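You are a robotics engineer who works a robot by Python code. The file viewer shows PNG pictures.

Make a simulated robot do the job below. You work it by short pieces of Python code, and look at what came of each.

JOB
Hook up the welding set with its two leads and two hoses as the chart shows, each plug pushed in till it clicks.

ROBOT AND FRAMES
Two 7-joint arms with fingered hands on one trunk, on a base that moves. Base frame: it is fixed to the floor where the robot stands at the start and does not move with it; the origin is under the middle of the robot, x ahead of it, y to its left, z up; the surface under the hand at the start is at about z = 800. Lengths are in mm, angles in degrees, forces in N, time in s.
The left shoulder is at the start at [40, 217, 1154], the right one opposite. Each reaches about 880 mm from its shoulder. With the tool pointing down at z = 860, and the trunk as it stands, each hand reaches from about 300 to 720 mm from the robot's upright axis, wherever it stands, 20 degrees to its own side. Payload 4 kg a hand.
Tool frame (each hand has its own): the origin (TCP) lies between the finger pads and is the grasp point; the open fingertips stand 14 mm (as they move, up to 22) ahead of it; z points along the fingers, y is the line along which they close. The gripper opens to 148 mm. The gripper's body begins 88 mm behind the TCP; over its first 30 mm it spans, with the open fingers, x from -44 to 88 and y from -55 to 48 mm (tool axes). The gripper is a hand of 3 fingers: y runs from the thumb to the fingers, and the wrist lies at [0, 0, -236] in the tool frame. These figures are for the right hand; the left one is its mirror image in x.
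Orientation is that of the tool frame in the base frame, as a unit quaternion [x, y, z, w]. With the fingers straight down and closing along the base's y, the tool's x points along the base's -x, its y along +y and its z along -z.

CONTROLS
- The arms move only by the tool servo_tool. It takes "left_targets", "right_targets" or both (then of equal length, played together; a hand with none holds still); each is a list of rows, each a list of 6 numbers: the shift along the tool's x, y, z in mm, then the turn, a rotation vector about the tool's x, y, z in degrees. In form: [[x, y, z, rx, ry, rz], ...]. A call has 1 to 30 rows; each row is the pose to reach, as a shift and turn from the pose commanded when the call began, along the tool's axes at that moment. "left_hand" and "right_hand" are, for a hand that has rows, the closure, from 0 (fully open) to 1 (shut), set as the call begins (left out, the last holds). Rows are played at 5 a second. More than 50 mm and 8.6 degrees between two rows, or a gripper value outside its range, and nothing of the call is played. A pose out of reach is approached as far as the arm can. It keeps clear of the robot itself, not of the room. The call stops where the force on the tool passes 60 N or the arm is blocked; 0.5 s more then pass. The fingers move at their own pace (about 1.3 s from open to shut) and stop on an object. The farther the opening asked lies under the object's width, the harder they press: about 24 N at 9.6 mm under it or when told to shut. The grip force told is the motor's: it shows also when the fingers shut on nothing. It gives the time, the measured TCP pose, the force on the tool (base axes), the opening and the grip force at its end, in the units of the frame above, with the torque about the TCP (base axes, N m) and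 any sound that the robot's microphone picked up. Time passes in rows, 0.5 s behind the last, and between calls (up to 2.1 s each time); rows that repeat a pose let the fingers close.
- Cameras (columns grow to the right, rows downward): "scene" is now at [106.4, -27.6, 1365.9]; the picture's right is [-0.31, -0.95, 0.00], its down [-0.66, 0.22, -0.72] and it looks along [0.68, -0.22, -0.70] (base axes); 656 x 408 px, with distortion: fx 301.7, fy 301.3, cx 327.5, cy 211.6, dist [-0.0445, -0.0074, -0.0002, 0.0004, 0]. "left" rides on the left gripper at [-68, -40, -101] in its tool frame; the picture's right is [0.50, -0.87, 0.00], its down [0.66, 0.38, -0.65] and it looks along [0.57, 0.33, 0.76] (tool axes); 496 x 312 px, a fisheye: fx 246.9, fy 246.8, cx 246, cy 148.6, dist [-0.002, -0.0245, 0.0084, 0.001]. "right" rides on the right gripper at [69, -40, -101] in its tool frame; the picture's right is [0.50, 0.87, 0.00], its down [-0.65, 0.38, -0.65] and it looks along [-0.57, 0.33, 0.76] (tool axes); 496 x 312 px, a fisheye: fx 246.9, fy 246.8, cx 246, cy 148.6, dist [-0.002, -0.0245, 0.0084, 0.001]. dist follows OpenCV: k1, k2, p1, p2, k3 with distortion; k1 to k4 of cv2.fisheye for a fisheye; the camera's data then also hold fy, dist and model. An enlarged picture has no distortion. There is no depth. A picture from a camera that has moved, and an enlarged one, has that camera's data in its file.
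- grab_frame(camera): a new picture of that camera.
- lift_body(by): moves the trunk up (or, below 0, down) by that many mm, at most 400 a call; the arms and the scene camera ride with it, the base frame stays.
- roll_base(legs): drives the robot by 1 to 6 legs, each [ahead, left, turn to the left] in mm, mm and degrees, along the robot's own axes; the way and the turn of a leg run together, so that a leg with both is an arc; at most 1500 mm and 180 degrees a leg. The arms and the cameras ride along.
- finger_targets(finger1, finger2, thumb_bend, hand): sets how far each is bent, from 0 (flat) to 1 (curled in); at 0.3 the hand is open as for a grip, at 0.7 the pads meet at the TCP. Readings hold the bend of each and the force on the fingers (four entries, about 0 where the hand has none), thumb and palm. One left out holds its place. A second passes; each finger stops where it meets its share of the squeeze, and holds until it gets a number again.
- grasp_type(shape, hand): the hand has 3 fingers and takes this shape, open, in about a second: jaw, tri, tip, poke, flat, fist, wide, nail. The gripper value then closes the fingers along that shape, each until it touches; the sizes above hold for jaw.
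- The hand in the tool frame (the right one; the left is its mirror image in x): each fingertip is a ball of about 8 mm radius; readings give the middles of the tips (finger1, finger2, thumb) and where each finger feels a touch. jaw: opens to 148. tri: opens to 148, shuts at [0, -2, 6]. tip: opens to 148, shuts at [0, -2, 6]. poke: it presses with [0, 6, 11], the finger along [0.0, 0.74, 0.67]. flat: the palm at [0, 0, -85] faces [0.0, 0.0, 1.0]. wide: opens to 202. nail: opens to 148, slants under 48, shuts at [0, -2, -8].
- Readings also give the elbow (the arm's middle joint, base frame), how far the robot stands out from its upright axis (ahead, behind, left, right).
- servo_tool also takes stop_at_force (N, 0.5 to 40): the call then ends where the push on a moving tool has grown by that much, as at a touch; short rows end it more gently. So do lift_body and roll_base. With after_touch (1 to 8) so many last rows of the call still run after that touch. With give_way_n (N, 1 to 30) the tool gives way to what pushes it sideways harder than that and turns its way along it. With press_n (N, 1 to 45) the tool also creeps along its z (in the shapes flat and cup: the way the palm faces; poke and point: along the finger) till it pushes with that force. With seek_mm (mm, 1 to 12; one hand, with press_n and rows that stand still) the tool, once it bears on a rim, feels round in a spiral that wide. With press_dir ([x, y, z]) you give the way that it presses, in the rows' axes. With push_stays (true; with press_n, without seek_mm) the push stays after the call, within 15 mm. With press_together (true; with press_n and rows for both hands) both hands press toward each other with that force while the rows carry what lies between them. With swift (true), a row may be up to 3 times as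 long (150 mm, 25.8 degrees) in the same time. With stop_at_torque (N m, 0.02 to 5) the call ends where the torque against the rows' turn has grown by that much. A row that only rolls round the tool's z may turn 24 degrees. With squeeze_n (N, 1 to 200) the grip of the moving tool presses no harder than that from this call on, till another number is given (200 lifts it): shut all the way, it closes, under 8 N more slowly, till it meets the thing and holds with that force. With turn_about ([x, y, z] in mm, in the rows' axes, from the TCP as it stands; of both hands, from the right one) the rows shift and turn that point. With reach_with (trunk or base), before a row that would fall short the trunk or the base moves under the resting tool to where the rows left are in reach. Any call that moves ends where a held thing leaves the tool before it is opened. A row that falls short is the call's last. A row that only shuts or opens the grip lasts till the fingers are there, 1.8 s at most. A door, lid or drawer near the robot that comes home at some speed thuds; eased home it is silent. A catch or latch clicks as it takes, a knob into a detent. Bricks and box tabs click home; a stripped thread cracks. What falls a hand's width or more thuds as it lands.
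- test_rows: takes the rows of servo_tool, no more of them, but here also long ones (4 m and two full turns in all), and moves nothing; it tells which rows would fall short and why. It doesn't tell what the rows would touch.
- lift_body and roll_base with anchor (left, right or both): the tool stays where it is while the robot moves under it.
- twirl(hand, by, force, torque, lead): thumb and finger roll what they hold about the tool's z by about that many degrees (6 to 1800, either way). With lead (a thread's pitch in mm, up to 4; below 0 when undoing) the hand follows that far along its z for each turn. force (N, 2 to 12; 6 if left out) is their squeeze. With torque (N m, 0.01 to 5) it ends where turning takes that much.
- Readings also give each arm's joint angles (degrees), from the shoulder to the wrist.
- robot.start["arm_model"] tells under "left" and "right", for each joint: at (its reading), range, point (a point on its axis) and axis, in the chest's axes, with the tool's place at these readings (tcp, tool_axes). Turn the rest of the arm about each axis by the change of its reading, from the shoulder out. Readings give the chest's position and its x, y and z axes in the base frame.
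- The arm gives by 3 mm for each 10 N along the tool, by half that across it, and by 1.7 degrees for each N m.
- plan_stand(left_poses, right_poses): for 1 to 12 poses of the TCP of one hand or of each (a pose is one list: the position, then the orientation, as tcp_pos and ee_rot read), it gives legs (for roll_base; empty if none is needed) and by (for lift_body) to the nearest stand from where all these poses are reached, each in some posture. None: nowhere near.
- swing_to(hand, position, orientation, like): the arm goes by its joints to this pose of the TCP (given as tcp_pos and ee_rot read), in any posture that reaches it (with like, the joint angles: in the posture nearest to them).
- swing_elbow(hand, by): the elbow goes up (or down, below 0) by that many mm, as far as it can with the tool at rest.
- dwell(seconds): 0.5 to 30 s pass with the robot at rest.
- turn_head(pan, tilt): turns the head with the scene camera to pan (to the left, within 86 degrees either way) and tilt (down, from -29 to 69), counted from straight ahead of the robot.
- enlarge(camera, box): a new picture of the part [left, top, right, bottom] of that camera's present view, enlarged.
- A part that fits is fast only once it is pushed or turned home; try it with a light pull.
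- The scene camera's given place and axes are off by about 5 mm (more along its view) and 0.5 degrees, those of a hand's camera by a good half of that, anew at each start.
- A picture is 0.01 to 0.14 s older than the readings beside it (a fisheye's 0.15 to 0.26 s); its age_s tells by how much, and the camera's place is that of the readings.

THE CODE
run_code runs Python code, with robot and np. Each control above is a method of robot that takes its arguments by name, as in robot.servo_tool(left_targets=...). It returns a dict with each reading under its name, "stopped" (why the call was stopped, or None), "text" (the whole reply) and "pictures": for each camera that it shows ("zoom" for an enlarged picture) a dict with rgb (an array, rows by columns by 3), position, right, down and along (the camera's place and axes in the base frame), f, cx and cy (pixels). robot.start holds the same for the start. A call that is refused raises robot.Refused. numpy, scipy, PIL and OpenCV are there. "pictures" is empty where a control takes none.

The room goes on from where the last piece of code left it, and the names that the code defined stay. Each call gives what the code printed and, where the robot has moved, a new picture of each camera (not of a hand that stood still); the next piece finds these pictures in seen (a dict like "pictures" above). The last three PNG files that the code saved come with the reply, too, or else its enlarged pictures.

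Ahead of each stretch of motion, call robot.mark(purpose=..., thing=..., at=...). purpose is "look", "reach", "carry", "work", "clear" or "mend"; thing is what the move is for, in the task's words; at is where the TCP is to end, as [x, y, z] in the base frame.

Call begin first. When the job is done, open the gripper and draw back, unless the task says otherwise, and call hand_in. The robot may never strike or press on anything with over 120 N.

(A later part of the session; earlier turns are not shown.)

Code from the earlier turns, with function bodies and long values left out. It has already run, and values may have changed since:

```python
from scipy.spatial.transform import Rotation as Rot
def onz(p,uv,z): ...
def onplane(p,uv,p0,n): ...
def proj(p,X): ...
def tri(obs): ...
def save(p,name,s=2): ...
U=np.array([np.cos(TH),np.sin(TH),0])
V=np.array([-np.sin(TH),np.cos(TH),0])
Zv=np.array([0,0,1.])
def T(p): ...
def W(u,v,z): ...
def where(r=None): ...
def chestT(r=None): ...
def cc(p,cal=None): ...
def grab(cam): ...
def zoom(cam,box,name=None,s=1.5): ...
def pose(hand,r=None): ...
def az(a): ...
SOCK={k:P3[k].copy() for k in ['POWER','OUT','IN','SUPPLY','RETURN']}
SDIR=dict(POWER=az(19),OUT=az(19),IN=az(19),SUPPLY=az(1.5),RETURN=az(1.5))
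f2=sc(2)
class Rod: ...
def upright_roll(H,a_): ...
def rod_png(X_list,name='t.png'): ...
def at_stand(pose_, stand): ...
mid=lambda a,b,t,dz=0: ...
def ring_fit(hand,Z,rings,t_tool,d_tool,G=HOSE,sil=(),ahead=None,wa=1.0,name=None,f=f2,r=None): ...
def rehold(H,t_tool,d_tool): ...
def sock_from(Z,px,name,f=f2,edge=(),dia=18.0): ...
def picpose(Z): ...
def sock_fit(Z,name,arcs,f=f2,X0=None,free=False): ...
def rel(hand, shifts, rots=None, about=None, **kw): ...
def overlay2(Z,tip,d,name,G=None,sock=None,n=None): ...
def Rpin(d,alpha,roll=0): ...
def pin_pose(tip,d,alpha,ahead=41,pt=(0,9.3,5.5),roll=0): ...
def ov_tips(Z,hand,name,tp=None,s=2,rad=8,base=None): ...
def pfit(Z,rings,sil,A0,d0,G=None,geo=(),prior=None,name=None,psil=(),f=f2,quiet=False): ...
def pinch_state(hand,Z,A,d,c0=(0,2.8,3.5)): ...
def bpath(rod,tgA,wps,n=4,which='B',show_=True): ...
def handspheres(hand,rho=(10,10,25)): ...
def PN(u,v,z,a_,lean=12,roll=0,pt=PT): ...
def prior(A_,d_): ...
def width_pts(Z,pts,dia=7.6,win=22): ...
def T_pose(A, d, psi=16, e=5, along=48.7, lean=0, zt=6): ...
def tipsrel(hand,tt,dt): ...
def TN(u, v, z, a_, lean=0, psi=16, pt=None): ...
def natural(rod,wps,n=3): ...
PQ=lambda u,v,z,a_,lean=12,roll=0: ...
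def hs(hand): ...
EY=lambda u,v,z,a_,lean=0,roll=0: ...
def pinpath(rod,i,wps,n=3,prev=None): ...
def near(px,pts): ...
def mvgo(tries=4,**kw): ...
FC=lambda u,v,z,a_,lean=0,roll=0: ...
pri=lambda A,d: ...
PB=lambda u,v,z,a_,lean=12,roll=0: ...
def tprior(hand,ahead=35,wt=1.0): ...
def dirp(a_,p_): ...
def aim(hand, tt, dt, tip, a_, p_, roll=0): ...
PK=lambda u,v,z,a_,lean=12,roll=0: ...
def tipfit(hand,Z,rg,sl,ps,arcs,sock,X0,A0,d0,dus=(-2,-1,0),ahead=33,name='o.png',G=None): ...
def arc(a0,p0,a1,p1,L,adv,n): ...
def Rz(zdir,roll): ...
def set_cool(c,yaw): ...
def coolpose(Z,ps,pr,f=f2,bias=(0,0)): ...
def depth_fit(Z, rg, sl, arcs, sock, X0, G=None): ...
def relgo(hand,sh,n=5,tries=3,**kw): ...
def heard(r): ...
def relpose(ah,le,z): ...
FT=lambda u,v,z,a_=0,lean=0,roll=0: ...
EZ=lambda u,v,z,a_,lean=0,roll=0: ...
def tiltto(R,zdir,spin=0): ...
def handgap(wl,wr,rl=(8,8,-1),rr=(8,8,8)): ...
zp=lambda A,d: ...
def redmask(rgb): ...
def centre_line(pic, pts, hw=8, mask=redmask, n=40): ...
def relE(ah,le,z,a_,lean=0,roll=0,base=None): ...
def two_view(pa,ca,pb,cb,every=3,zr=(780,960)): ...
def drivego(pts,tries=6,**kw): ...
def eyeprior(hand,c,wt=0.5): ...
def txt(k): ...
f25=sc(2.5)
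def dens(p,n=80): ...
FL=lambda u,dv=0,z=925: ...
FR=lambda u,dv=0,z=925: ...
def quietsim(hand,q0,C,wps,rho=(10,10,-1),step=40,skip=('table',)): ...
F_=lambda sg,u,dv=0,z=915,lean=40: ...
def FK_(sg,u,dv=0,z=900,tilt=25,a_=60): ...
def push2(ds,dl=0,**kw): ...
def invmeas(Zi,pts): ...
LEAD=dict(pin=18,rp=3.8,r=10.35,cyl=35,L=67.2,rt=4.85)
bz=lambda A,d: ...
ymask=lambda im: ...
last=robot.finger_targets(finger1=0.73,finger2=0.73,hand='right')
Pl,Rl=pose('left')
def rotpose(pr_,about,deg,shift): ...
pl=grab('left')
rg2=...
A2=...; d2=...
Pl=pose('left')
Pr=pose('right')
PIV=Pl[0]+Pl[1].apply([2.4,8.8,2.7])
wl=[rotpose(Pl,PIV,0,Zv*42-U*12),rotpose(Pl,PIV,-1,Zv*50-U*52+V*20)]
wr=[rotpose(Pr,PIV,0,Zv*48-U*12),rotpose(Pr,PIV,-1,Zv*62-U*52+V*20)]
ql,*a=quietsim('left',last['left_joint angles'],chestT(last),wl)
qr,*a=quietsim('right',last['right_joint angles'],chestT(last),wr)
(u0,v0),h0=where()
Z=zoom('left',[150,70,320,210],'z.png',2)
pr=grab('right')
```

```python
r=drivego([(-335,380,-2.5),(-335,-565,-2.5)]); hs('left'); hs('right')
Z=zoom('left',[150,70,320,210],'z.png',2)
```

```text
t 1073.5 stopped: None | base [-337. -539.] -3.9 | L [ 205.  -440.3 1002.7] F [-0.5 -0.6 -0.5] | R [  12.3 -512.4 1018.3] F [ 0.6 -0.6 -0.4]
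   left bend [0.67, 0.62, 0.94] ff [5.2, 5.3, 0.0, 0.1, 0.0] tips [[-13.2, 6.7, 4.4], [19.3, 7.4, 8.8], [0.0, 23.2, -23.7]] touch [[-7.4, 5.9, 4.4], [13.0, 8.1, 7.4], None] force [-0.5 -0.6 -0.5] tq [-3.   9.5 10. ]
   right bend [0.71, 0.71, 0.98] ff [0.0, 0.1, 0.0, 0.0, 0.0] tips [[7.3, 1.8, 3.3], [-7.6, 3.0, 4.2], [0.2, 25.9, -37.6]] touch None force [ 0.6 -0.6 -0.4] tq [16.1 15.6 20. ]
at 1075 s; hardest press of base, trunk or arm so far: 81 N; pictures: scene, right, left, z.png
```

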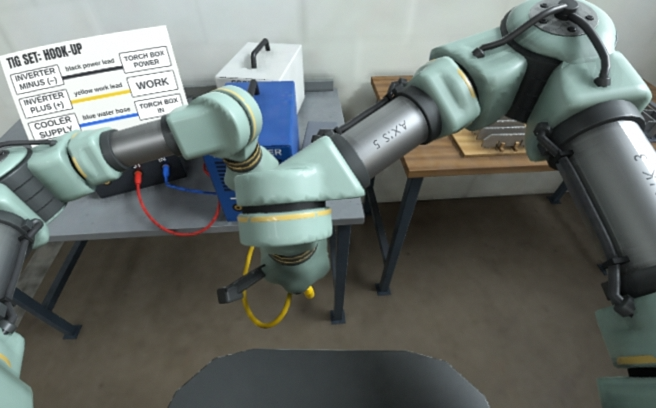

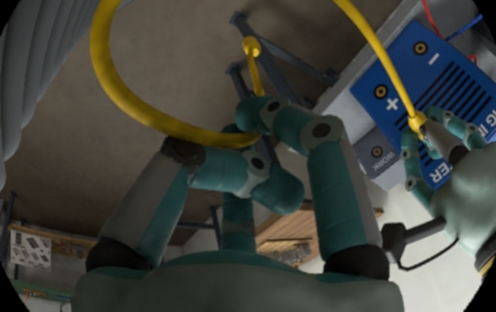

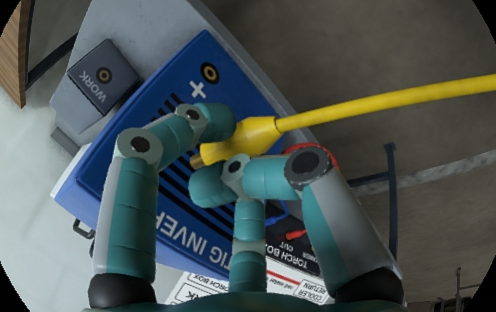

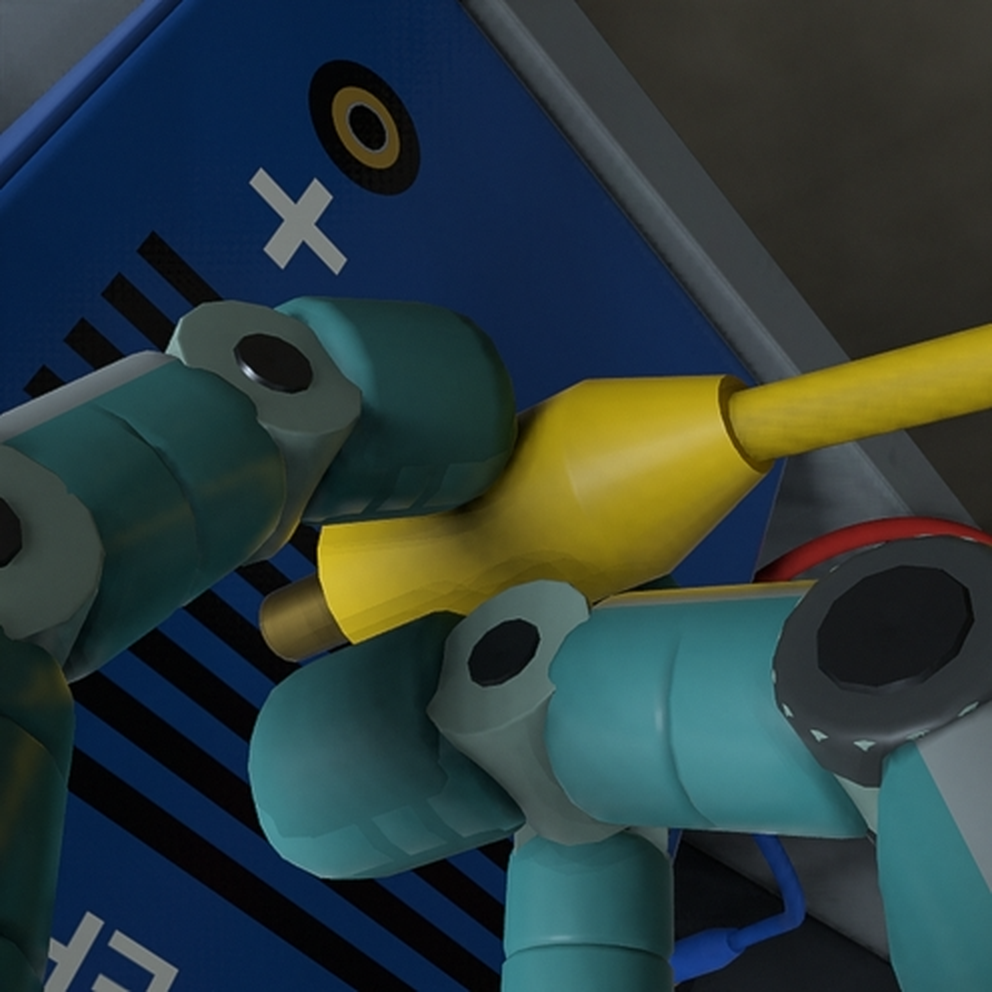

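```python
Zr=zoom('right',[355,30,455,140],'zr.png',2)
print(SOCK.keys(),T(SDIR['PLUS']*1000),T(SOCK['PLUS']))
```

```text
Traceback (most recent call last):
  File "code592", line 2, in <module>
    print(SOCK.keys(),T(SDIR['PLUS']*1000),T(SOCK['PLUS']))
                        ~~~~^^^^^^^^
KeyError: 'PLUS'
at 1079 s; hardest press of base, trunk or arm so far: 81 N; pictures: zr.png
```

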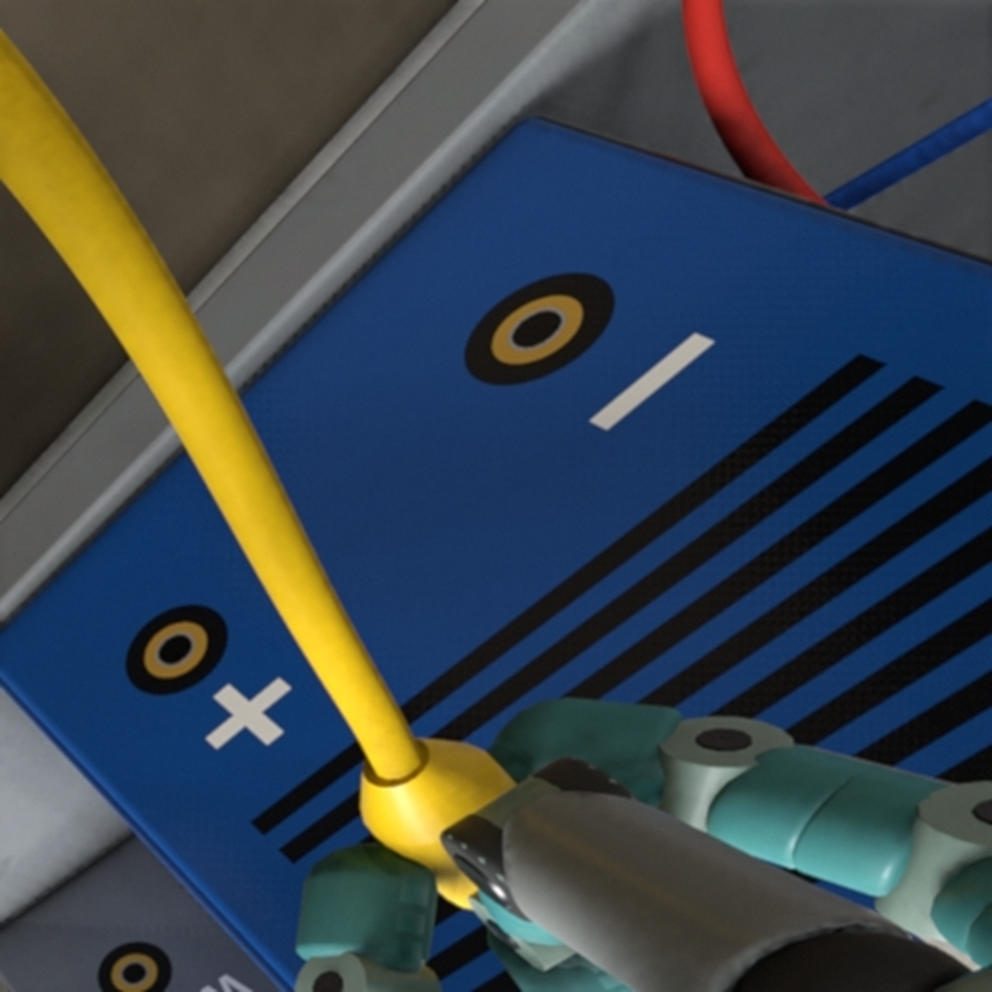

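```python
print('PLUS',T(onz(cc(Zr),f2(176,650),861)),T(onz(cc(Z),f2(366,127),861)),'MINUS',T(onz(cc(Zr),f2(538,329),861)),'WORK',T(onz(cc(Zr),f2(134,973),861)))
X,e=tri([(cc(Zr),f2(176,650)),(cc(Z),f2(366,127))]); print(T(X),e)
SOCK['PLUS']=W(312.5,-450,861); SDIR['PLUS']=az(0); SOCK['MINUS']=W(312.5,-340,861); SDIR['MINUS']=az(0)
c_=onz(cc(Z),f2(366,127),861)
for n,L_ in dict(out=[(337,59),(308,95),(330,157),(392,195),(421,160),(398,95)],mid=[(349,86),(332,108),(381,168),(400,147)],inn=[(358,103),(347,117),(374,151),(385,138)]).items():
    print(n,[round(2*np.linalg.norm(onplane(cc(Z),f2(*p),c_,U)-c_),1) for p in L_])
rg2={'tail':[(728,374),(717,400),(724,440),(746,467),(768,471)],'face':[(320,530),(318,570),(330,610),(350,641)],'tip':[(268,597),(259,620),(268,647),(289,661)],'cone':[(584,379),(565,440),(575,500),(610,565)]}
P,R=pose('left')
for geo in ((),('L','cyl','r')):
    A2,d2,g2=pfit(Z,rg2,[(530,411),(565,389)],P+R.apply([7,43,12]),az(0),G=LEAD,geo=geo,prior=tprior('left',36,2),psil=[(285,586),(308,576),(310,655),(335,646)],name='o.png')
    pinch_state('left',Z,A2,d2,c0=(2.7,7,6))
print((proj(cc(Zr),[A2-d2*66,A2-d2*53,A2])+.5)*2-.5)
```

```text
PLUS [ 312.7 -451.4  861. ] [ 316.8 -449.5  861. ] MINUS [ 312.  -341.7  861. ] WORK [ 480.6 -555.3  861. ]
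[ 318.2 -450.2  858.2] [1.4, 1.4]
out [np.float64(30.4), np.float64(30.1), np.float64(29.7), np.float64(30.6), np.float64(30.8), np.float64(30.4)]
mid [np.float64(18.4), np.float64(17.9), np.float64(18.4), np.float64(18.8)]
inn [np.float64(10.7), np.float64(10.1), np.float64(10.7), np.float64(10.4)]
pfit rms 0.42 tip [ 252.3 -439.1 1006.4] az -0.0 pitch 6.5 {}
  in hand: tip [ 8.6 44.4 13.1] a_rel 13.2 yaw 7.9 ahead 38.5 pivot [3.4 7.3 4.4]
pfit rms 0.31 tip [ 250.8 -440.1 1007.8] az -1.9 pitch 9.1 {'L': 64.49, 'cyl': 32.76, 'r': 10.47}
  in hand: tip [ 7.4 43.6 11.3] a_rel 10.6 yaw 6.0 ahead 37.2 pivot [3.5 7.2 4.5]
[[428.6 759.4]
 [457.5 791.1]
 [559.8 903. ]]
at 1079 s; hardest press of base, trunk or arm so far: 81 N; pictures: o.png
```

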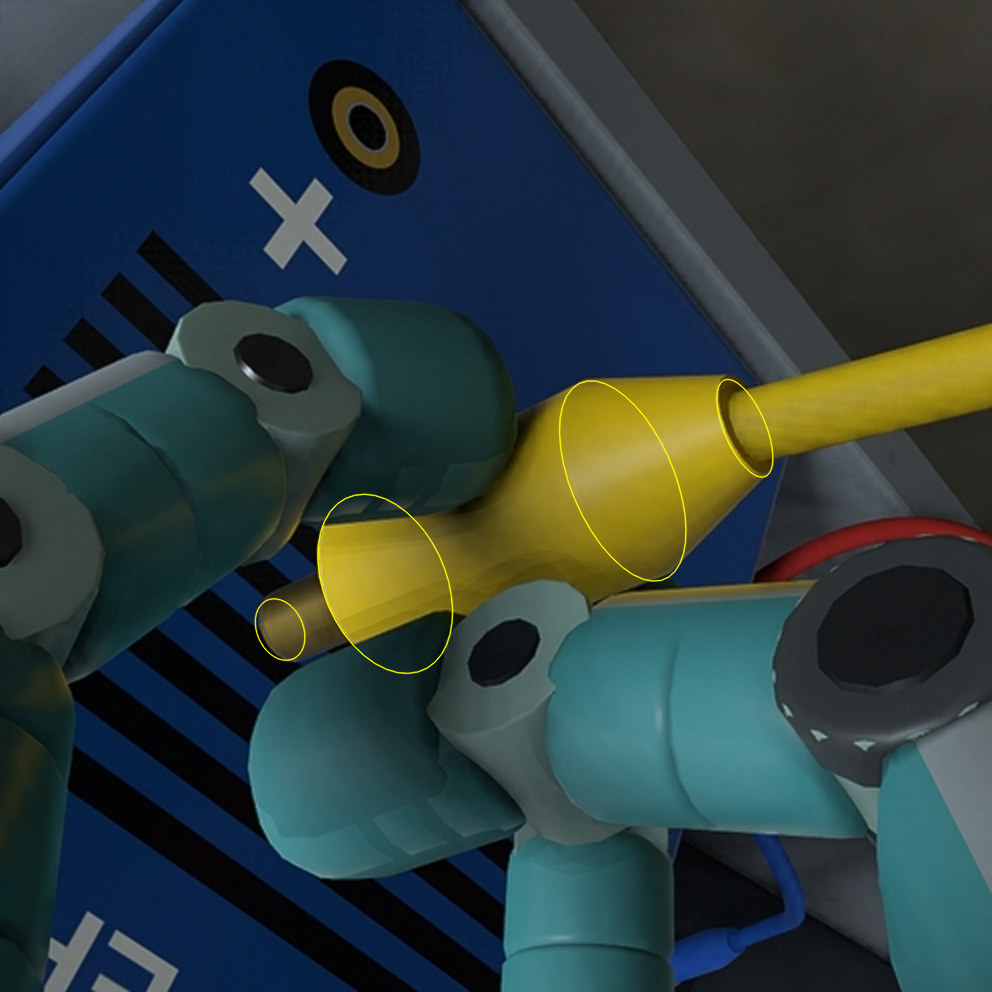

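```python
A2,d2,g2=pfit(Z,rg2,[(530,411),(565,389)],P+R.apply([7,43,12]),az(0),G=LEAD,prior=tprior('left',36,2),psil=[(285,586),(308,576),(310,655),(335,646)])
def rigid(pr_,A,d,A1,d1):
    ax=np.cross(d,d1); Q=Rot.from_rotvec(ax/(np.linalg.norm(ax)+1e-12)*np.arcsin(min(1,np.linalg.norm(ax)))); return (A1+Q.apply(pr_[0]-A),Q*pr_[1])
Pl,Pr=pose('left'),pose('right')
steps=[(W(275,-447,900),dirp(0,2)),(W(292,-450,866),dirp(0.5,0.5)),(W(302,-450,861.5),dirp(0.5,0.5))]
wl=[rigid(Pl,A2,d2,*s) for s in steps]; wr=[rigid(Pr,A2,d2,*s) for s in steps]
print(quietsim('left',last['left_joint angles'],chestT(last),wl),quietsim('right',last['right_joint angles'],chestT(last),wr))
robot.mark(purpose='carry',thing='yellow work lead plug to INVERTER PLUS',at=[float(x) for x in wl[-1][0]])
r=mvgo(left=wl,right=wr,step=16,blend=15,hold=2); hs('left'); hs('right')
Z=zoom('left',[160,110,300,215],'z.png',2); Zr=zoom('right',[370,70,460,160],'zr.png',2)
```

```text
pfit rms 0.42 tip [ 252.3 -439.1 1006.4] az -0.0 pitch 6.5 {}
(array([ 65.7,  25.8, -76.4,  85.6,  87.1, -98.1,  83.9]), 0, 38, (29, 'inv', 'finger', 5)) (array([  91.9,    5.7, -112.3,  111.2, -130.6,   82.7, -101.8]), 0, 22, (223, 'inv', 'finger', 4))
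left at [ 253.5 -451.8  862. ] err [-1.1 -0.1 -0.8] deg 0.3 elbow [  38.8 -211.1 1106. ] q [66.6, 26.7, -78.0, 87.4, 87.2, -97.4, 85.3]
right at [  65.6 -525.8  899.2] err [ 0.3 -0.2  0.8] deg 0.2 elbow [  52.3 -787.7 1242.4] q [93.0, 4.8, -113.1, 111.8, -130.1, 82.1, -100.1]
t 1082.2 stopped: None | base [-337. -539.] -3.9 | L [ 253.5 -451.8  862. ] F [ 0.4  0.3 -0.1] | R [  65.6 -525.8  899.2] F [-0.9  0.  -0.2]
   left bend [0.67, 0.62, 0.93] ff [5.2, 5.3, 0.0, 0.1, 0.0] tips [[-13.2, 6.7, 4.4], [19.3, 7.4, 8.8], [0.0, 23.2, -23.7]] touch [[-6.9, 6.3, 4.2], [12.5, 7.9, 8.2], None] force [ 0.4  0.3 -0.1] tq [-10.1 -34.6  50. ]
   right bend [0.71, 0.71, 1.0] ff [0.1, 0.1, 0.0, 0.0, 0.0] tips [[7.3, 1.8, 3.3], [-7.6, 3.0, 4.2], [0.2, 25.9, -37.6]] touch None force [-0.9  0.  -0.2] tq [ 3.5 22.1 10. ]
at 1083 s; hardest press of base, trunk or arm so far: 81 N; pictures: scene, right, left, z.png, zr.png
```

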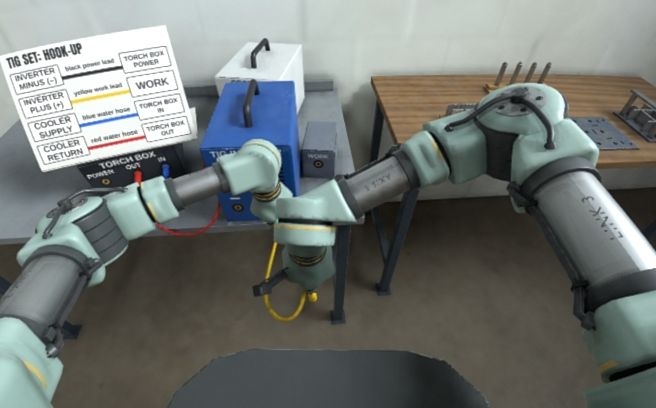

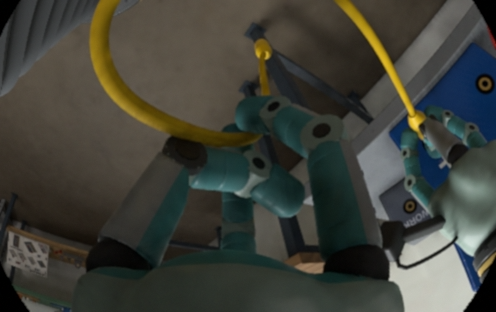

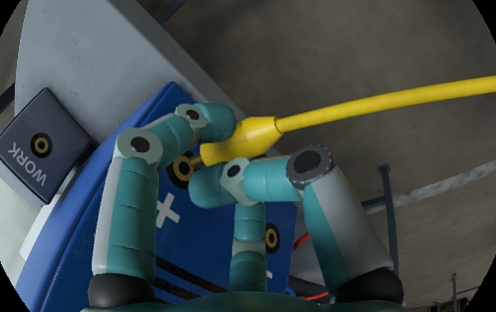

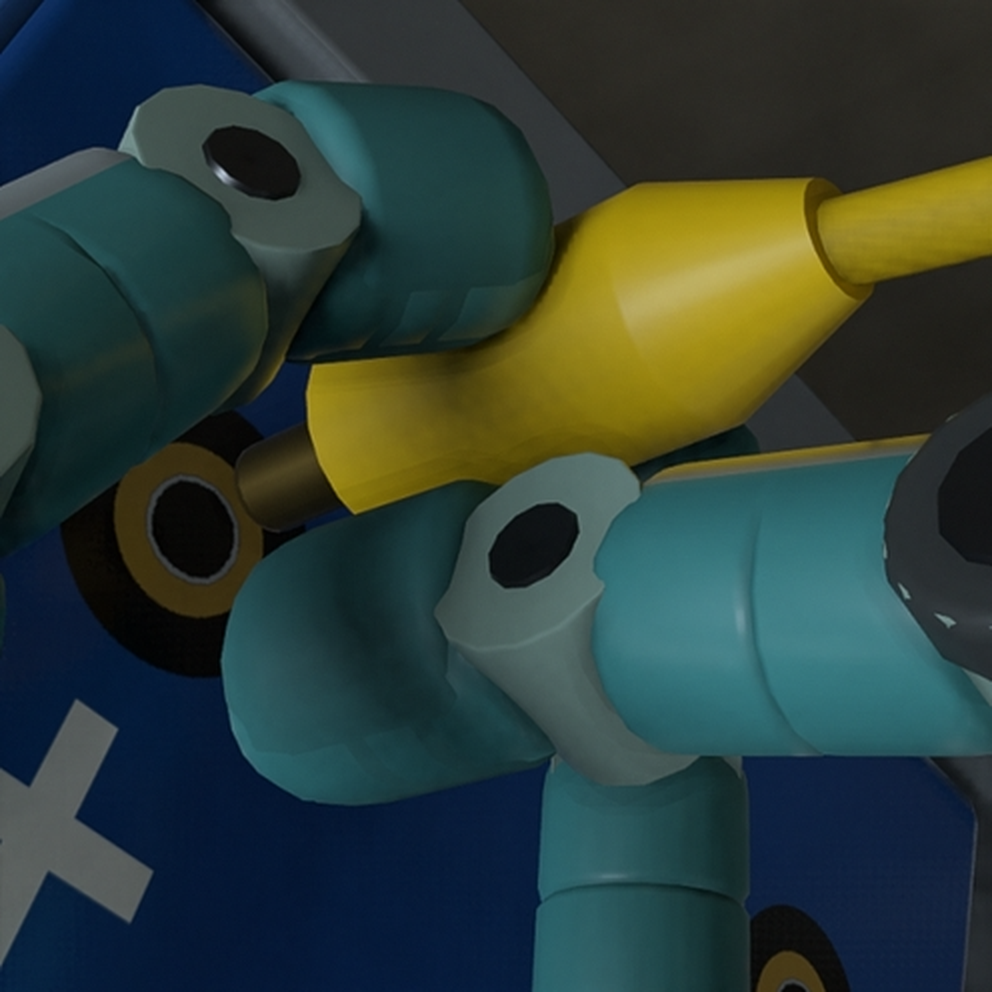

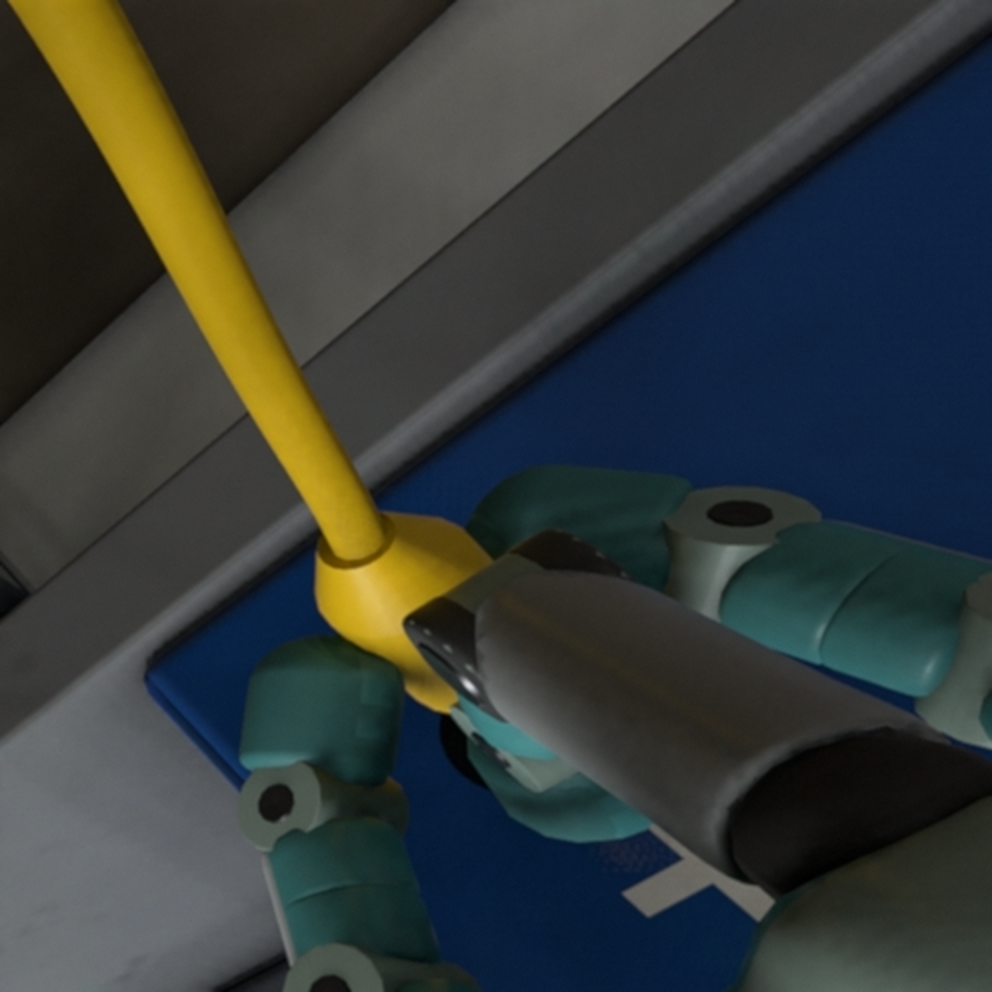

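```python
arcs={30.2:[(63,530),(75,585),(115,640),(165,671),(210,677),(240,416)],18:[(180,442),(130,470),(114,515),(135,575),(200,617),(228,465),(262,555)],10.4:[(185,473),(152,495),(147,525),(170,570),(205,584),(235,560),(237,520),(215,484)]}
rg={'tail':[(816,178),(804,208),(812,255),(840,290),(868,296)],'face':[(312,366),(306,410),(322,470),(352,512)],'tip':[(245,450),(236,480),(247,515),(274,531)],'cone':[(640,183),(612,250),(622,320),(660,395),(735,425)]}
sl=[(570,219),(610,197),(400,499),(640,467)]; ps_=[(270,436),(298,425),(300,522),(335,509)]
A2,d2,st=tipfit('left',Z,rg,sl,ps_,arcs,'PLUS',W(315,-450,861),W(302,-450,861),az(0),dus=(-3,-1.5,0),ahead=37,G=LEAD)
A2f,d2f,_=pfit(Z,rg,sl,A2,d2,G=LEAD,psil=ps_)
```

```text
pfit rms 0.94 tip [ 301.6 -449.4  859.2] az 0.5 pitch -0.0 {}
  in hand: tip [ 8.  43.9 13.3] a_rel 13.8 yaw 7.7 ahead 37.8 pivot [2.9 7.6 4.3]
  touch mid [2.8 7.1 6.2]
socket [ 312.6 -448.7  860.8] rms 0.33
   free: tip-socket (in,left,up) [-11.   -0.7  -1.6]
socket [ 312.1 -448.9  861.2] rms 0.33
   tip-socket (in,left,up) [-10.5  -0.5  -2. ]
socket [ 313.4 -448.3  860.3] rms 0.33
   tip-socket (in,left,up) [-11.8  -1.1  -1.1]
socket [ 314.8 -447.7  859.4] rms 0.36
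   tip-socket (in,left,up) [-13.2  -1.7  -0.2]
pfit rms 0.91 tip [ 304.6 -448.1  857.4] az -0.7 pitch 1.9 {}
at 1083 s; hardest press of base, trunk or arm so far: 81 N; pictures: o.png
```

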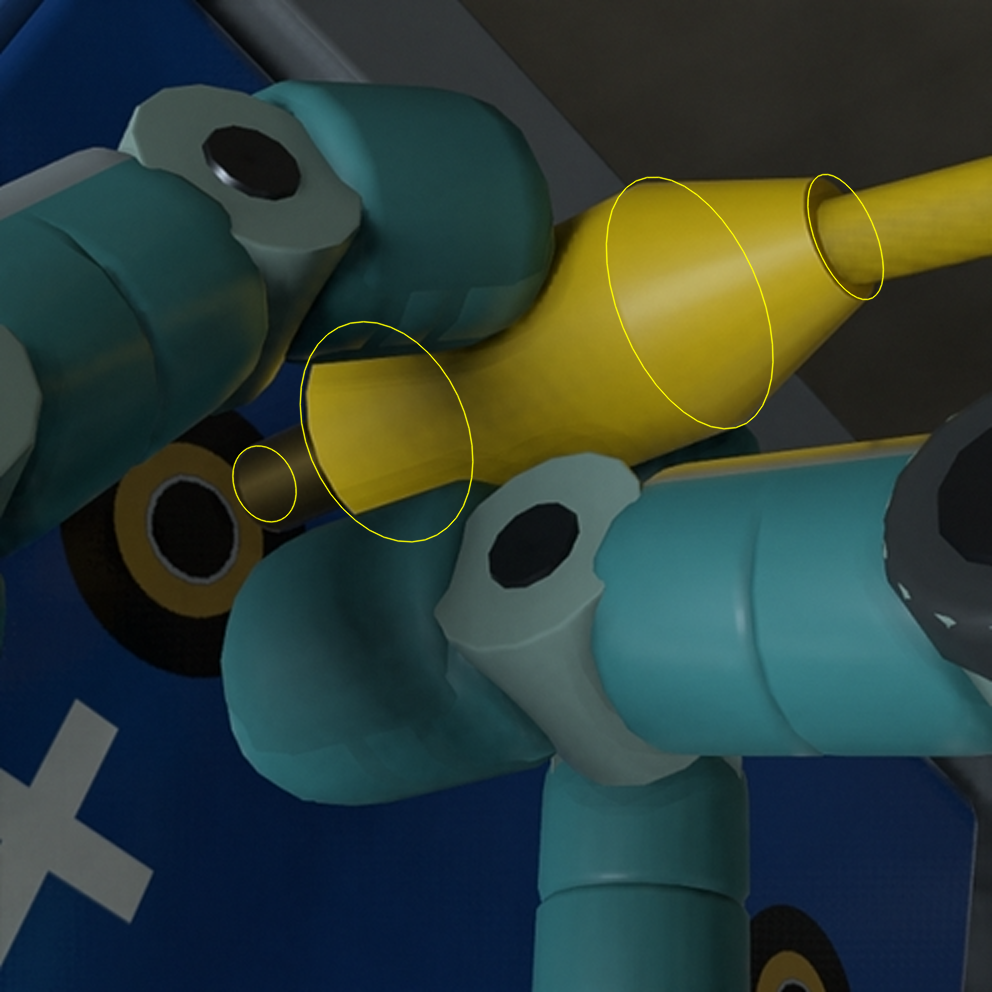

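```python
LEAD=dict(pin=17.2,rp=4.0,r=10.3,cyl=34.5,L=66.2,rt=4.85)
rg={'tail':[(816,178),(804,208),(812,255),(840,290),(868,296)],'face':[(312,366),(306,410),(322,470),(350,510)],'tip':[(245,450),(236,480),(247,515),(274,531)],'cone':[(640,183),(612,250),(622,320),(735,425)]}
sl=[(570,219),(610,197),(680,450),(720,432)]; ps_=[(270,436),(298,425),(300,522),(330,511)]
A2,d2,st=tipfit('left',Z,rg,sl,ps_,arcs,'PLUS',W(313,-450,861),W(302,-450,861),az(0),dus=(-2,),ahead=37,G=LEAD)
A2f,d2f,_=pfit(Z,rg,sl,A2,d2,G=LEAD,psil=ps_)
A2g,d2g,gg=pfit(Z,rg,sl,A2,d2,G=LEAD,psil=ps_,geo=('L','cyl','r','pin','rp','rt'),prior=lambda A,d:tprior('left',37,2)(A,d)+[0.1*d[2]*57])
```

```text
pfit rms 0.37 tip [ 300.4 -449.4  860.2] az 0.5 pitch 0.8 {}
  in hand: tip [ 7.8 43.1 12.1] a_rel 13.0 yaw 7.7 ahead 36.7 pivot [2.9 7.6 3.9]
  touch mid [2.8 7.1 6.2]
socket [ 312.6 -448.7  860.8] rms 0.33
   free: tip-socket (in,left,up) [-12.2  -0.7  -0.7]
socket [ 311.2 -449.3  861.8] rms 0.34
   tip-socket (in,left,up) [-10.7  -0.1  -1.6]
pfit rms 0.28 tip [ 303.  -448.3  858.6] az -0.6 pitch 2.5 {}
pfit rms 0.09 tip [ 300.2 -449.5  860.4] az 1.0 pitch -0.1 {'L': 66.06, 'cyl': 34.56, 'r': 10.05, 'pin': 18.23, 'rp': 4.29, 'rt': 4.65}
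at 1083 s; hardest press of base, trunk or arm so far: 81 N; pictures: o.png
```

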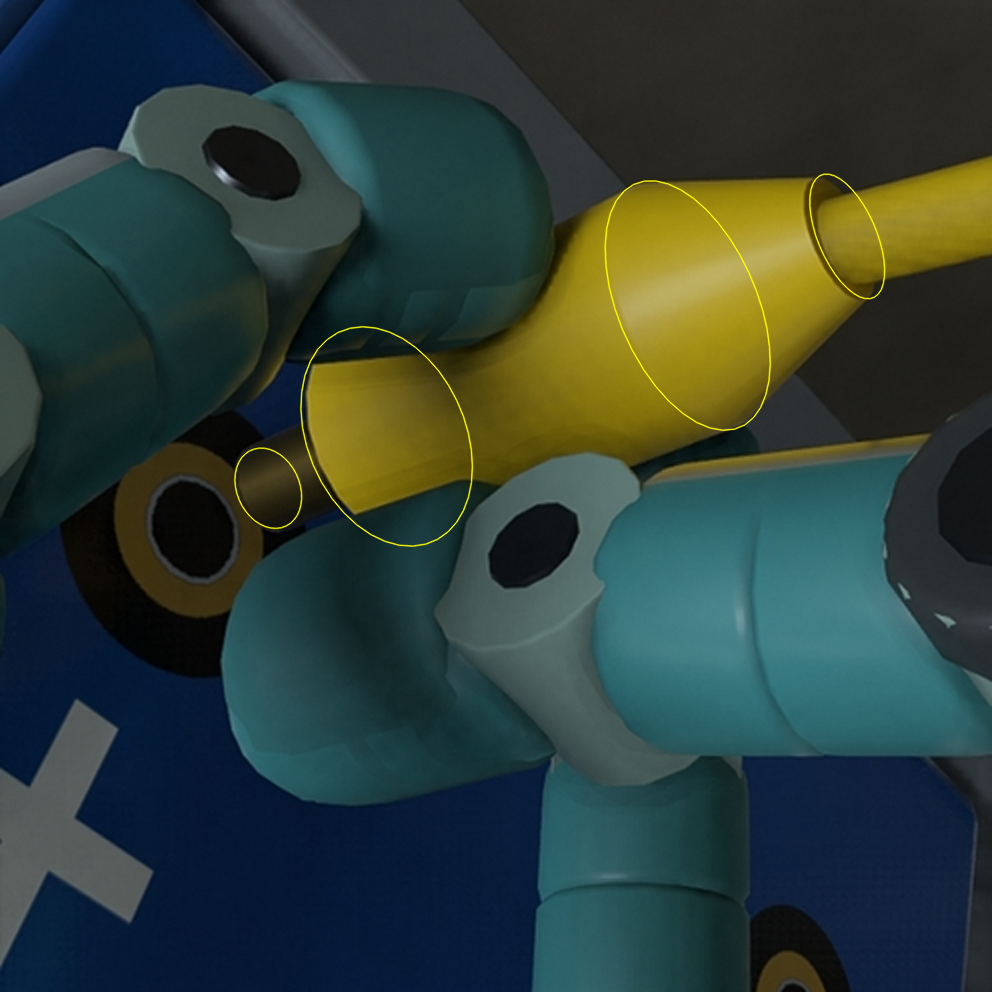

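```python
def both2(shl,shr=None,ts=(.3,.65,1,1),**kw):
    shr=shl if shr is None else shr
    (pl_,Rl),(pr_,Rr)=pose('left'),pose('right')
    r=robot.servo_tool(left_targets=[[float(x) for x in Rl.inv().apply(shl*t)]+[0,0,0] for t in ts],right_targets=[[float(x) for x in Rr.inv().apply(shr*t)]+[0,0,0] for t in ts],**kw); globals()['last']=r
    print('moved L',T(pose('left')[0]-pl_),'R',T(pose('right')[0]-pr_),'|',r['stopped'],'| heard',r.get('heard'),'| F',T(np.array(r.get('left_mean force',r['left_contact_force']))),T(np.array(r.get('right_mean force',r['right_contact_force'])))); hs('left'); hs('right'); return r
LEAD=dict(pin=18.6,rp=4.35,r=10.3,cyl=35.3,L=67.6,rt=4.77)
robot.mark(purpose='work',thing='yellow work lead plug into INVERTER PLUS',at=[float(x) for x in pose('left')[0]+U*20])
r=both2(U*8.5+Zv*1.9,stop_at_force=3)
Z=zoom('left',[165,125,245,190],'z.png',2)
```

```text
moved L [ 8.3 -0.4  2.3] R [ 8.5 -1.8  1.1] | None | heard None | F [-0.   0.4 -0.2] [ 0.5  0.1 -0.6]
   left bend [0.67, 0.62, 0.94] ff [5.1, 5.4, 0.0, 0.1, 0.0] tips [[-13.2, 6.7, 4.4], [19.3, 7.4, 8.8], [0.0, 23.2, -23.7]] touch [[-8.5, 5.7, 4.7], [13.0, 8.6, 8.4], None] force [-0.   0.4 -0.2] tq [-69.3  20.1 -10. ]
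   right bend [0.71, 0.71, 1.0] ff [0.1, 0.1, 0.0, 0.0, 0.0] tips [[7.3, 1.8, 3.3], [-7.6, 3.0, 4.2], [-0.3, 25.4, -35.9]] touch None force [ 0.5  0.1 -0.6] tq [31.6 -0.5  0. ]
at 1084 s; hardest press of base, trunk or arm so far: 81 N; pictures: scene, right, left, z.png
```

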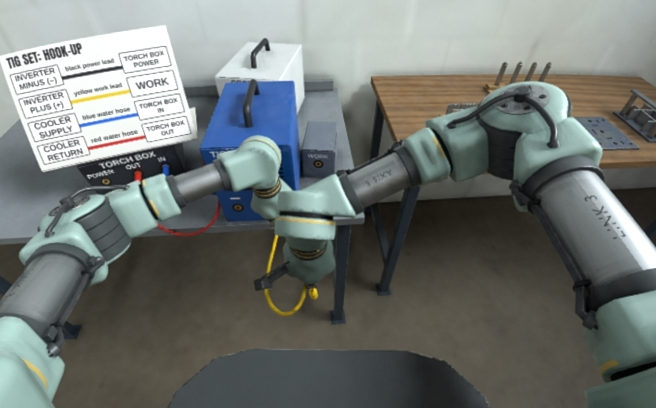

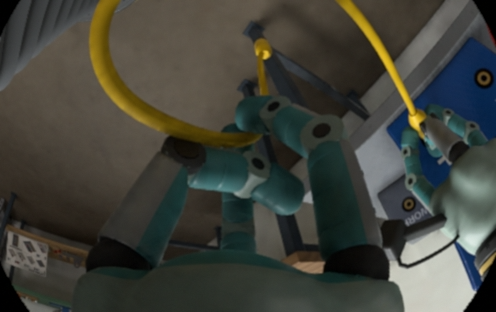

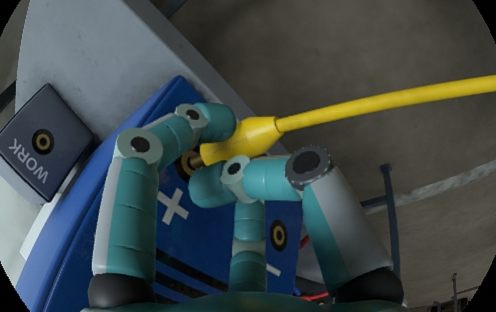

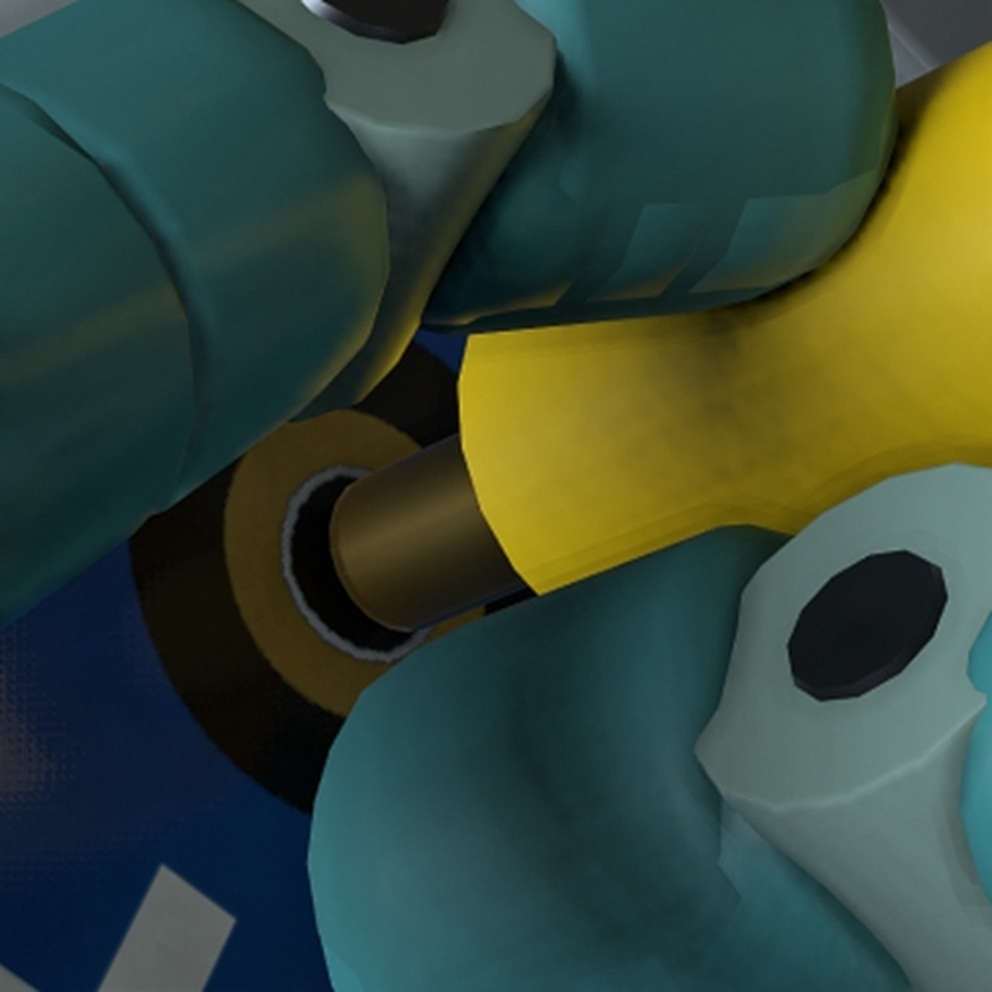

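```python
r=both2(U*16,ts=(.15,.3,.5,.7,.85,1,1),stop_at_force=4.5)
Z=zoom('left',[160,110,300,215],'z.png',2)
```

```text
moved L [12.  -0.6  0.6] R [14.1  1.  -0.8] | stopped in row 7 (left hand): the force on the tool changed by as much as was asked; the commanded pose now lies on the row's line, as far along as the tool got | heard None | F [-1.5 -0.9 -0.6] [-0.1  0.1 -0.8]
   left bend [0.67, 0.63, 0.93] ff [5.7, 5.9, 0.1, 0.1, 0.1] tips [[-13.4, 6.0, 4.5], [19.3, 3.7, 8.2], [0.0, 23.2, -23.7]] touch [[-8.1, 6.1, 4.8], [13.7, 5.1, 7.5], None] force [-1.5 -0.9 -0.6] tq [16.1 15.6 30. ]
   right bend [0.71, 0.71, 1.0] ff [0.0, 0.1, 0.1, 0.1, 0.1] tips [[7.3, 1.8, 3.3], [-7.6, 3.0, 4.2], [-0.3, 25.4, -35.9]] touch None force [-0.1  0.1 -0.8] tq [29.1 40.6 40. ]
at 1087 s; hardest press of base, trunk or arm so far: 81 N; pictures: scene, right, left, z.png
```

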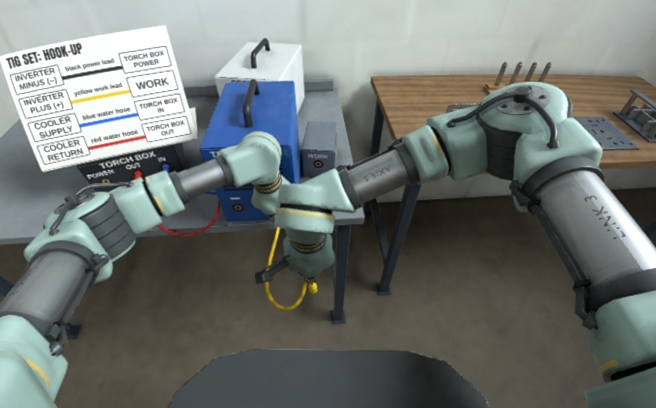

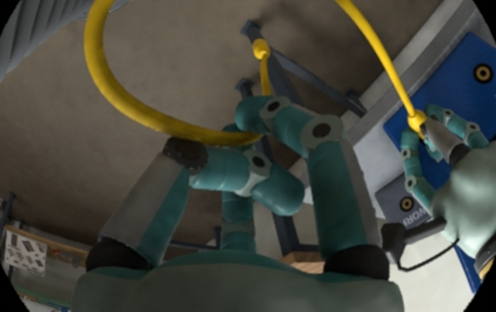

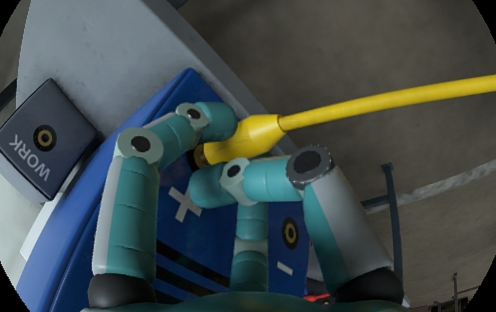

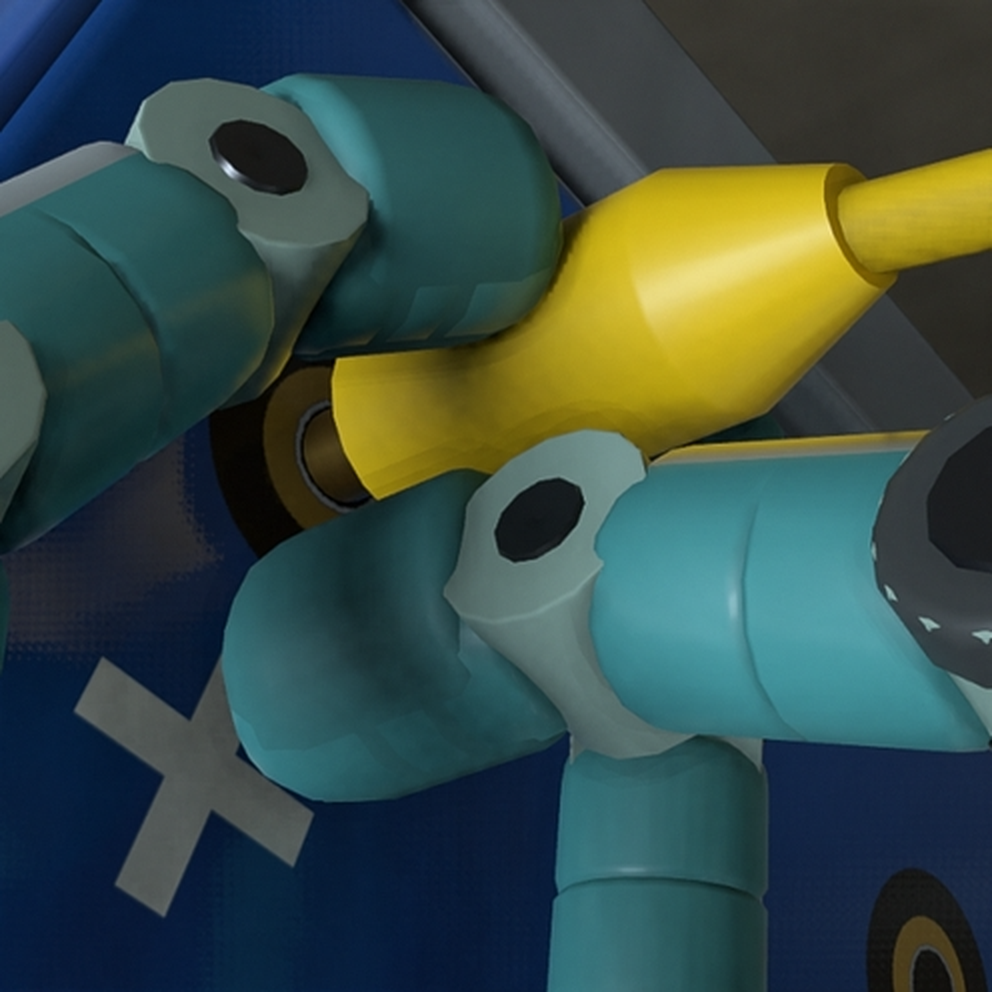

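```python
r=both2(U*9,U*4,ts=(.3,.6,.85,1,1),stop_at_force=7)
Z=zoom('left',[160,110,300,215],'z.png',2)
```

```text
moved L [ 7.9  1.1 -0.8] R [ 2.1  1.1 -0.7] | None | heard None | F [-5.5  0.8 -0.5] [-0.2  0.7 -1.6]
   left bend [0.67, 0.64, 0.94] ff [5.5, 5.9, 0.0, 0.1, 0.0] tips [[-13.8, 4.3, 4.3], [17.5, 3.0, 7.4], [0.0, 23.2, -23.7]] touch [[-7.9, 3.9, 5.2], [12.8, 3.6, 7.8], None] force [-5.5  0.8 -0.5] tq [-15.   47.7  40. ]
   right bend [0.71, 0.71, 0.97] ff [0.0, 0.1, 0.0, 0.0, 0.0] tips [[7.3, 1.8, 3.3], [-7.6, 3.0, 4.2], [0.3, 26.5, -38.6]] touch None force [-0.2  0.7 -1.6] tq [69.8 11.5 10. ]
at 1090 s; hardest press of base, trunk or arm so far: 81 N; pictures: scene, right, left, z.png
```

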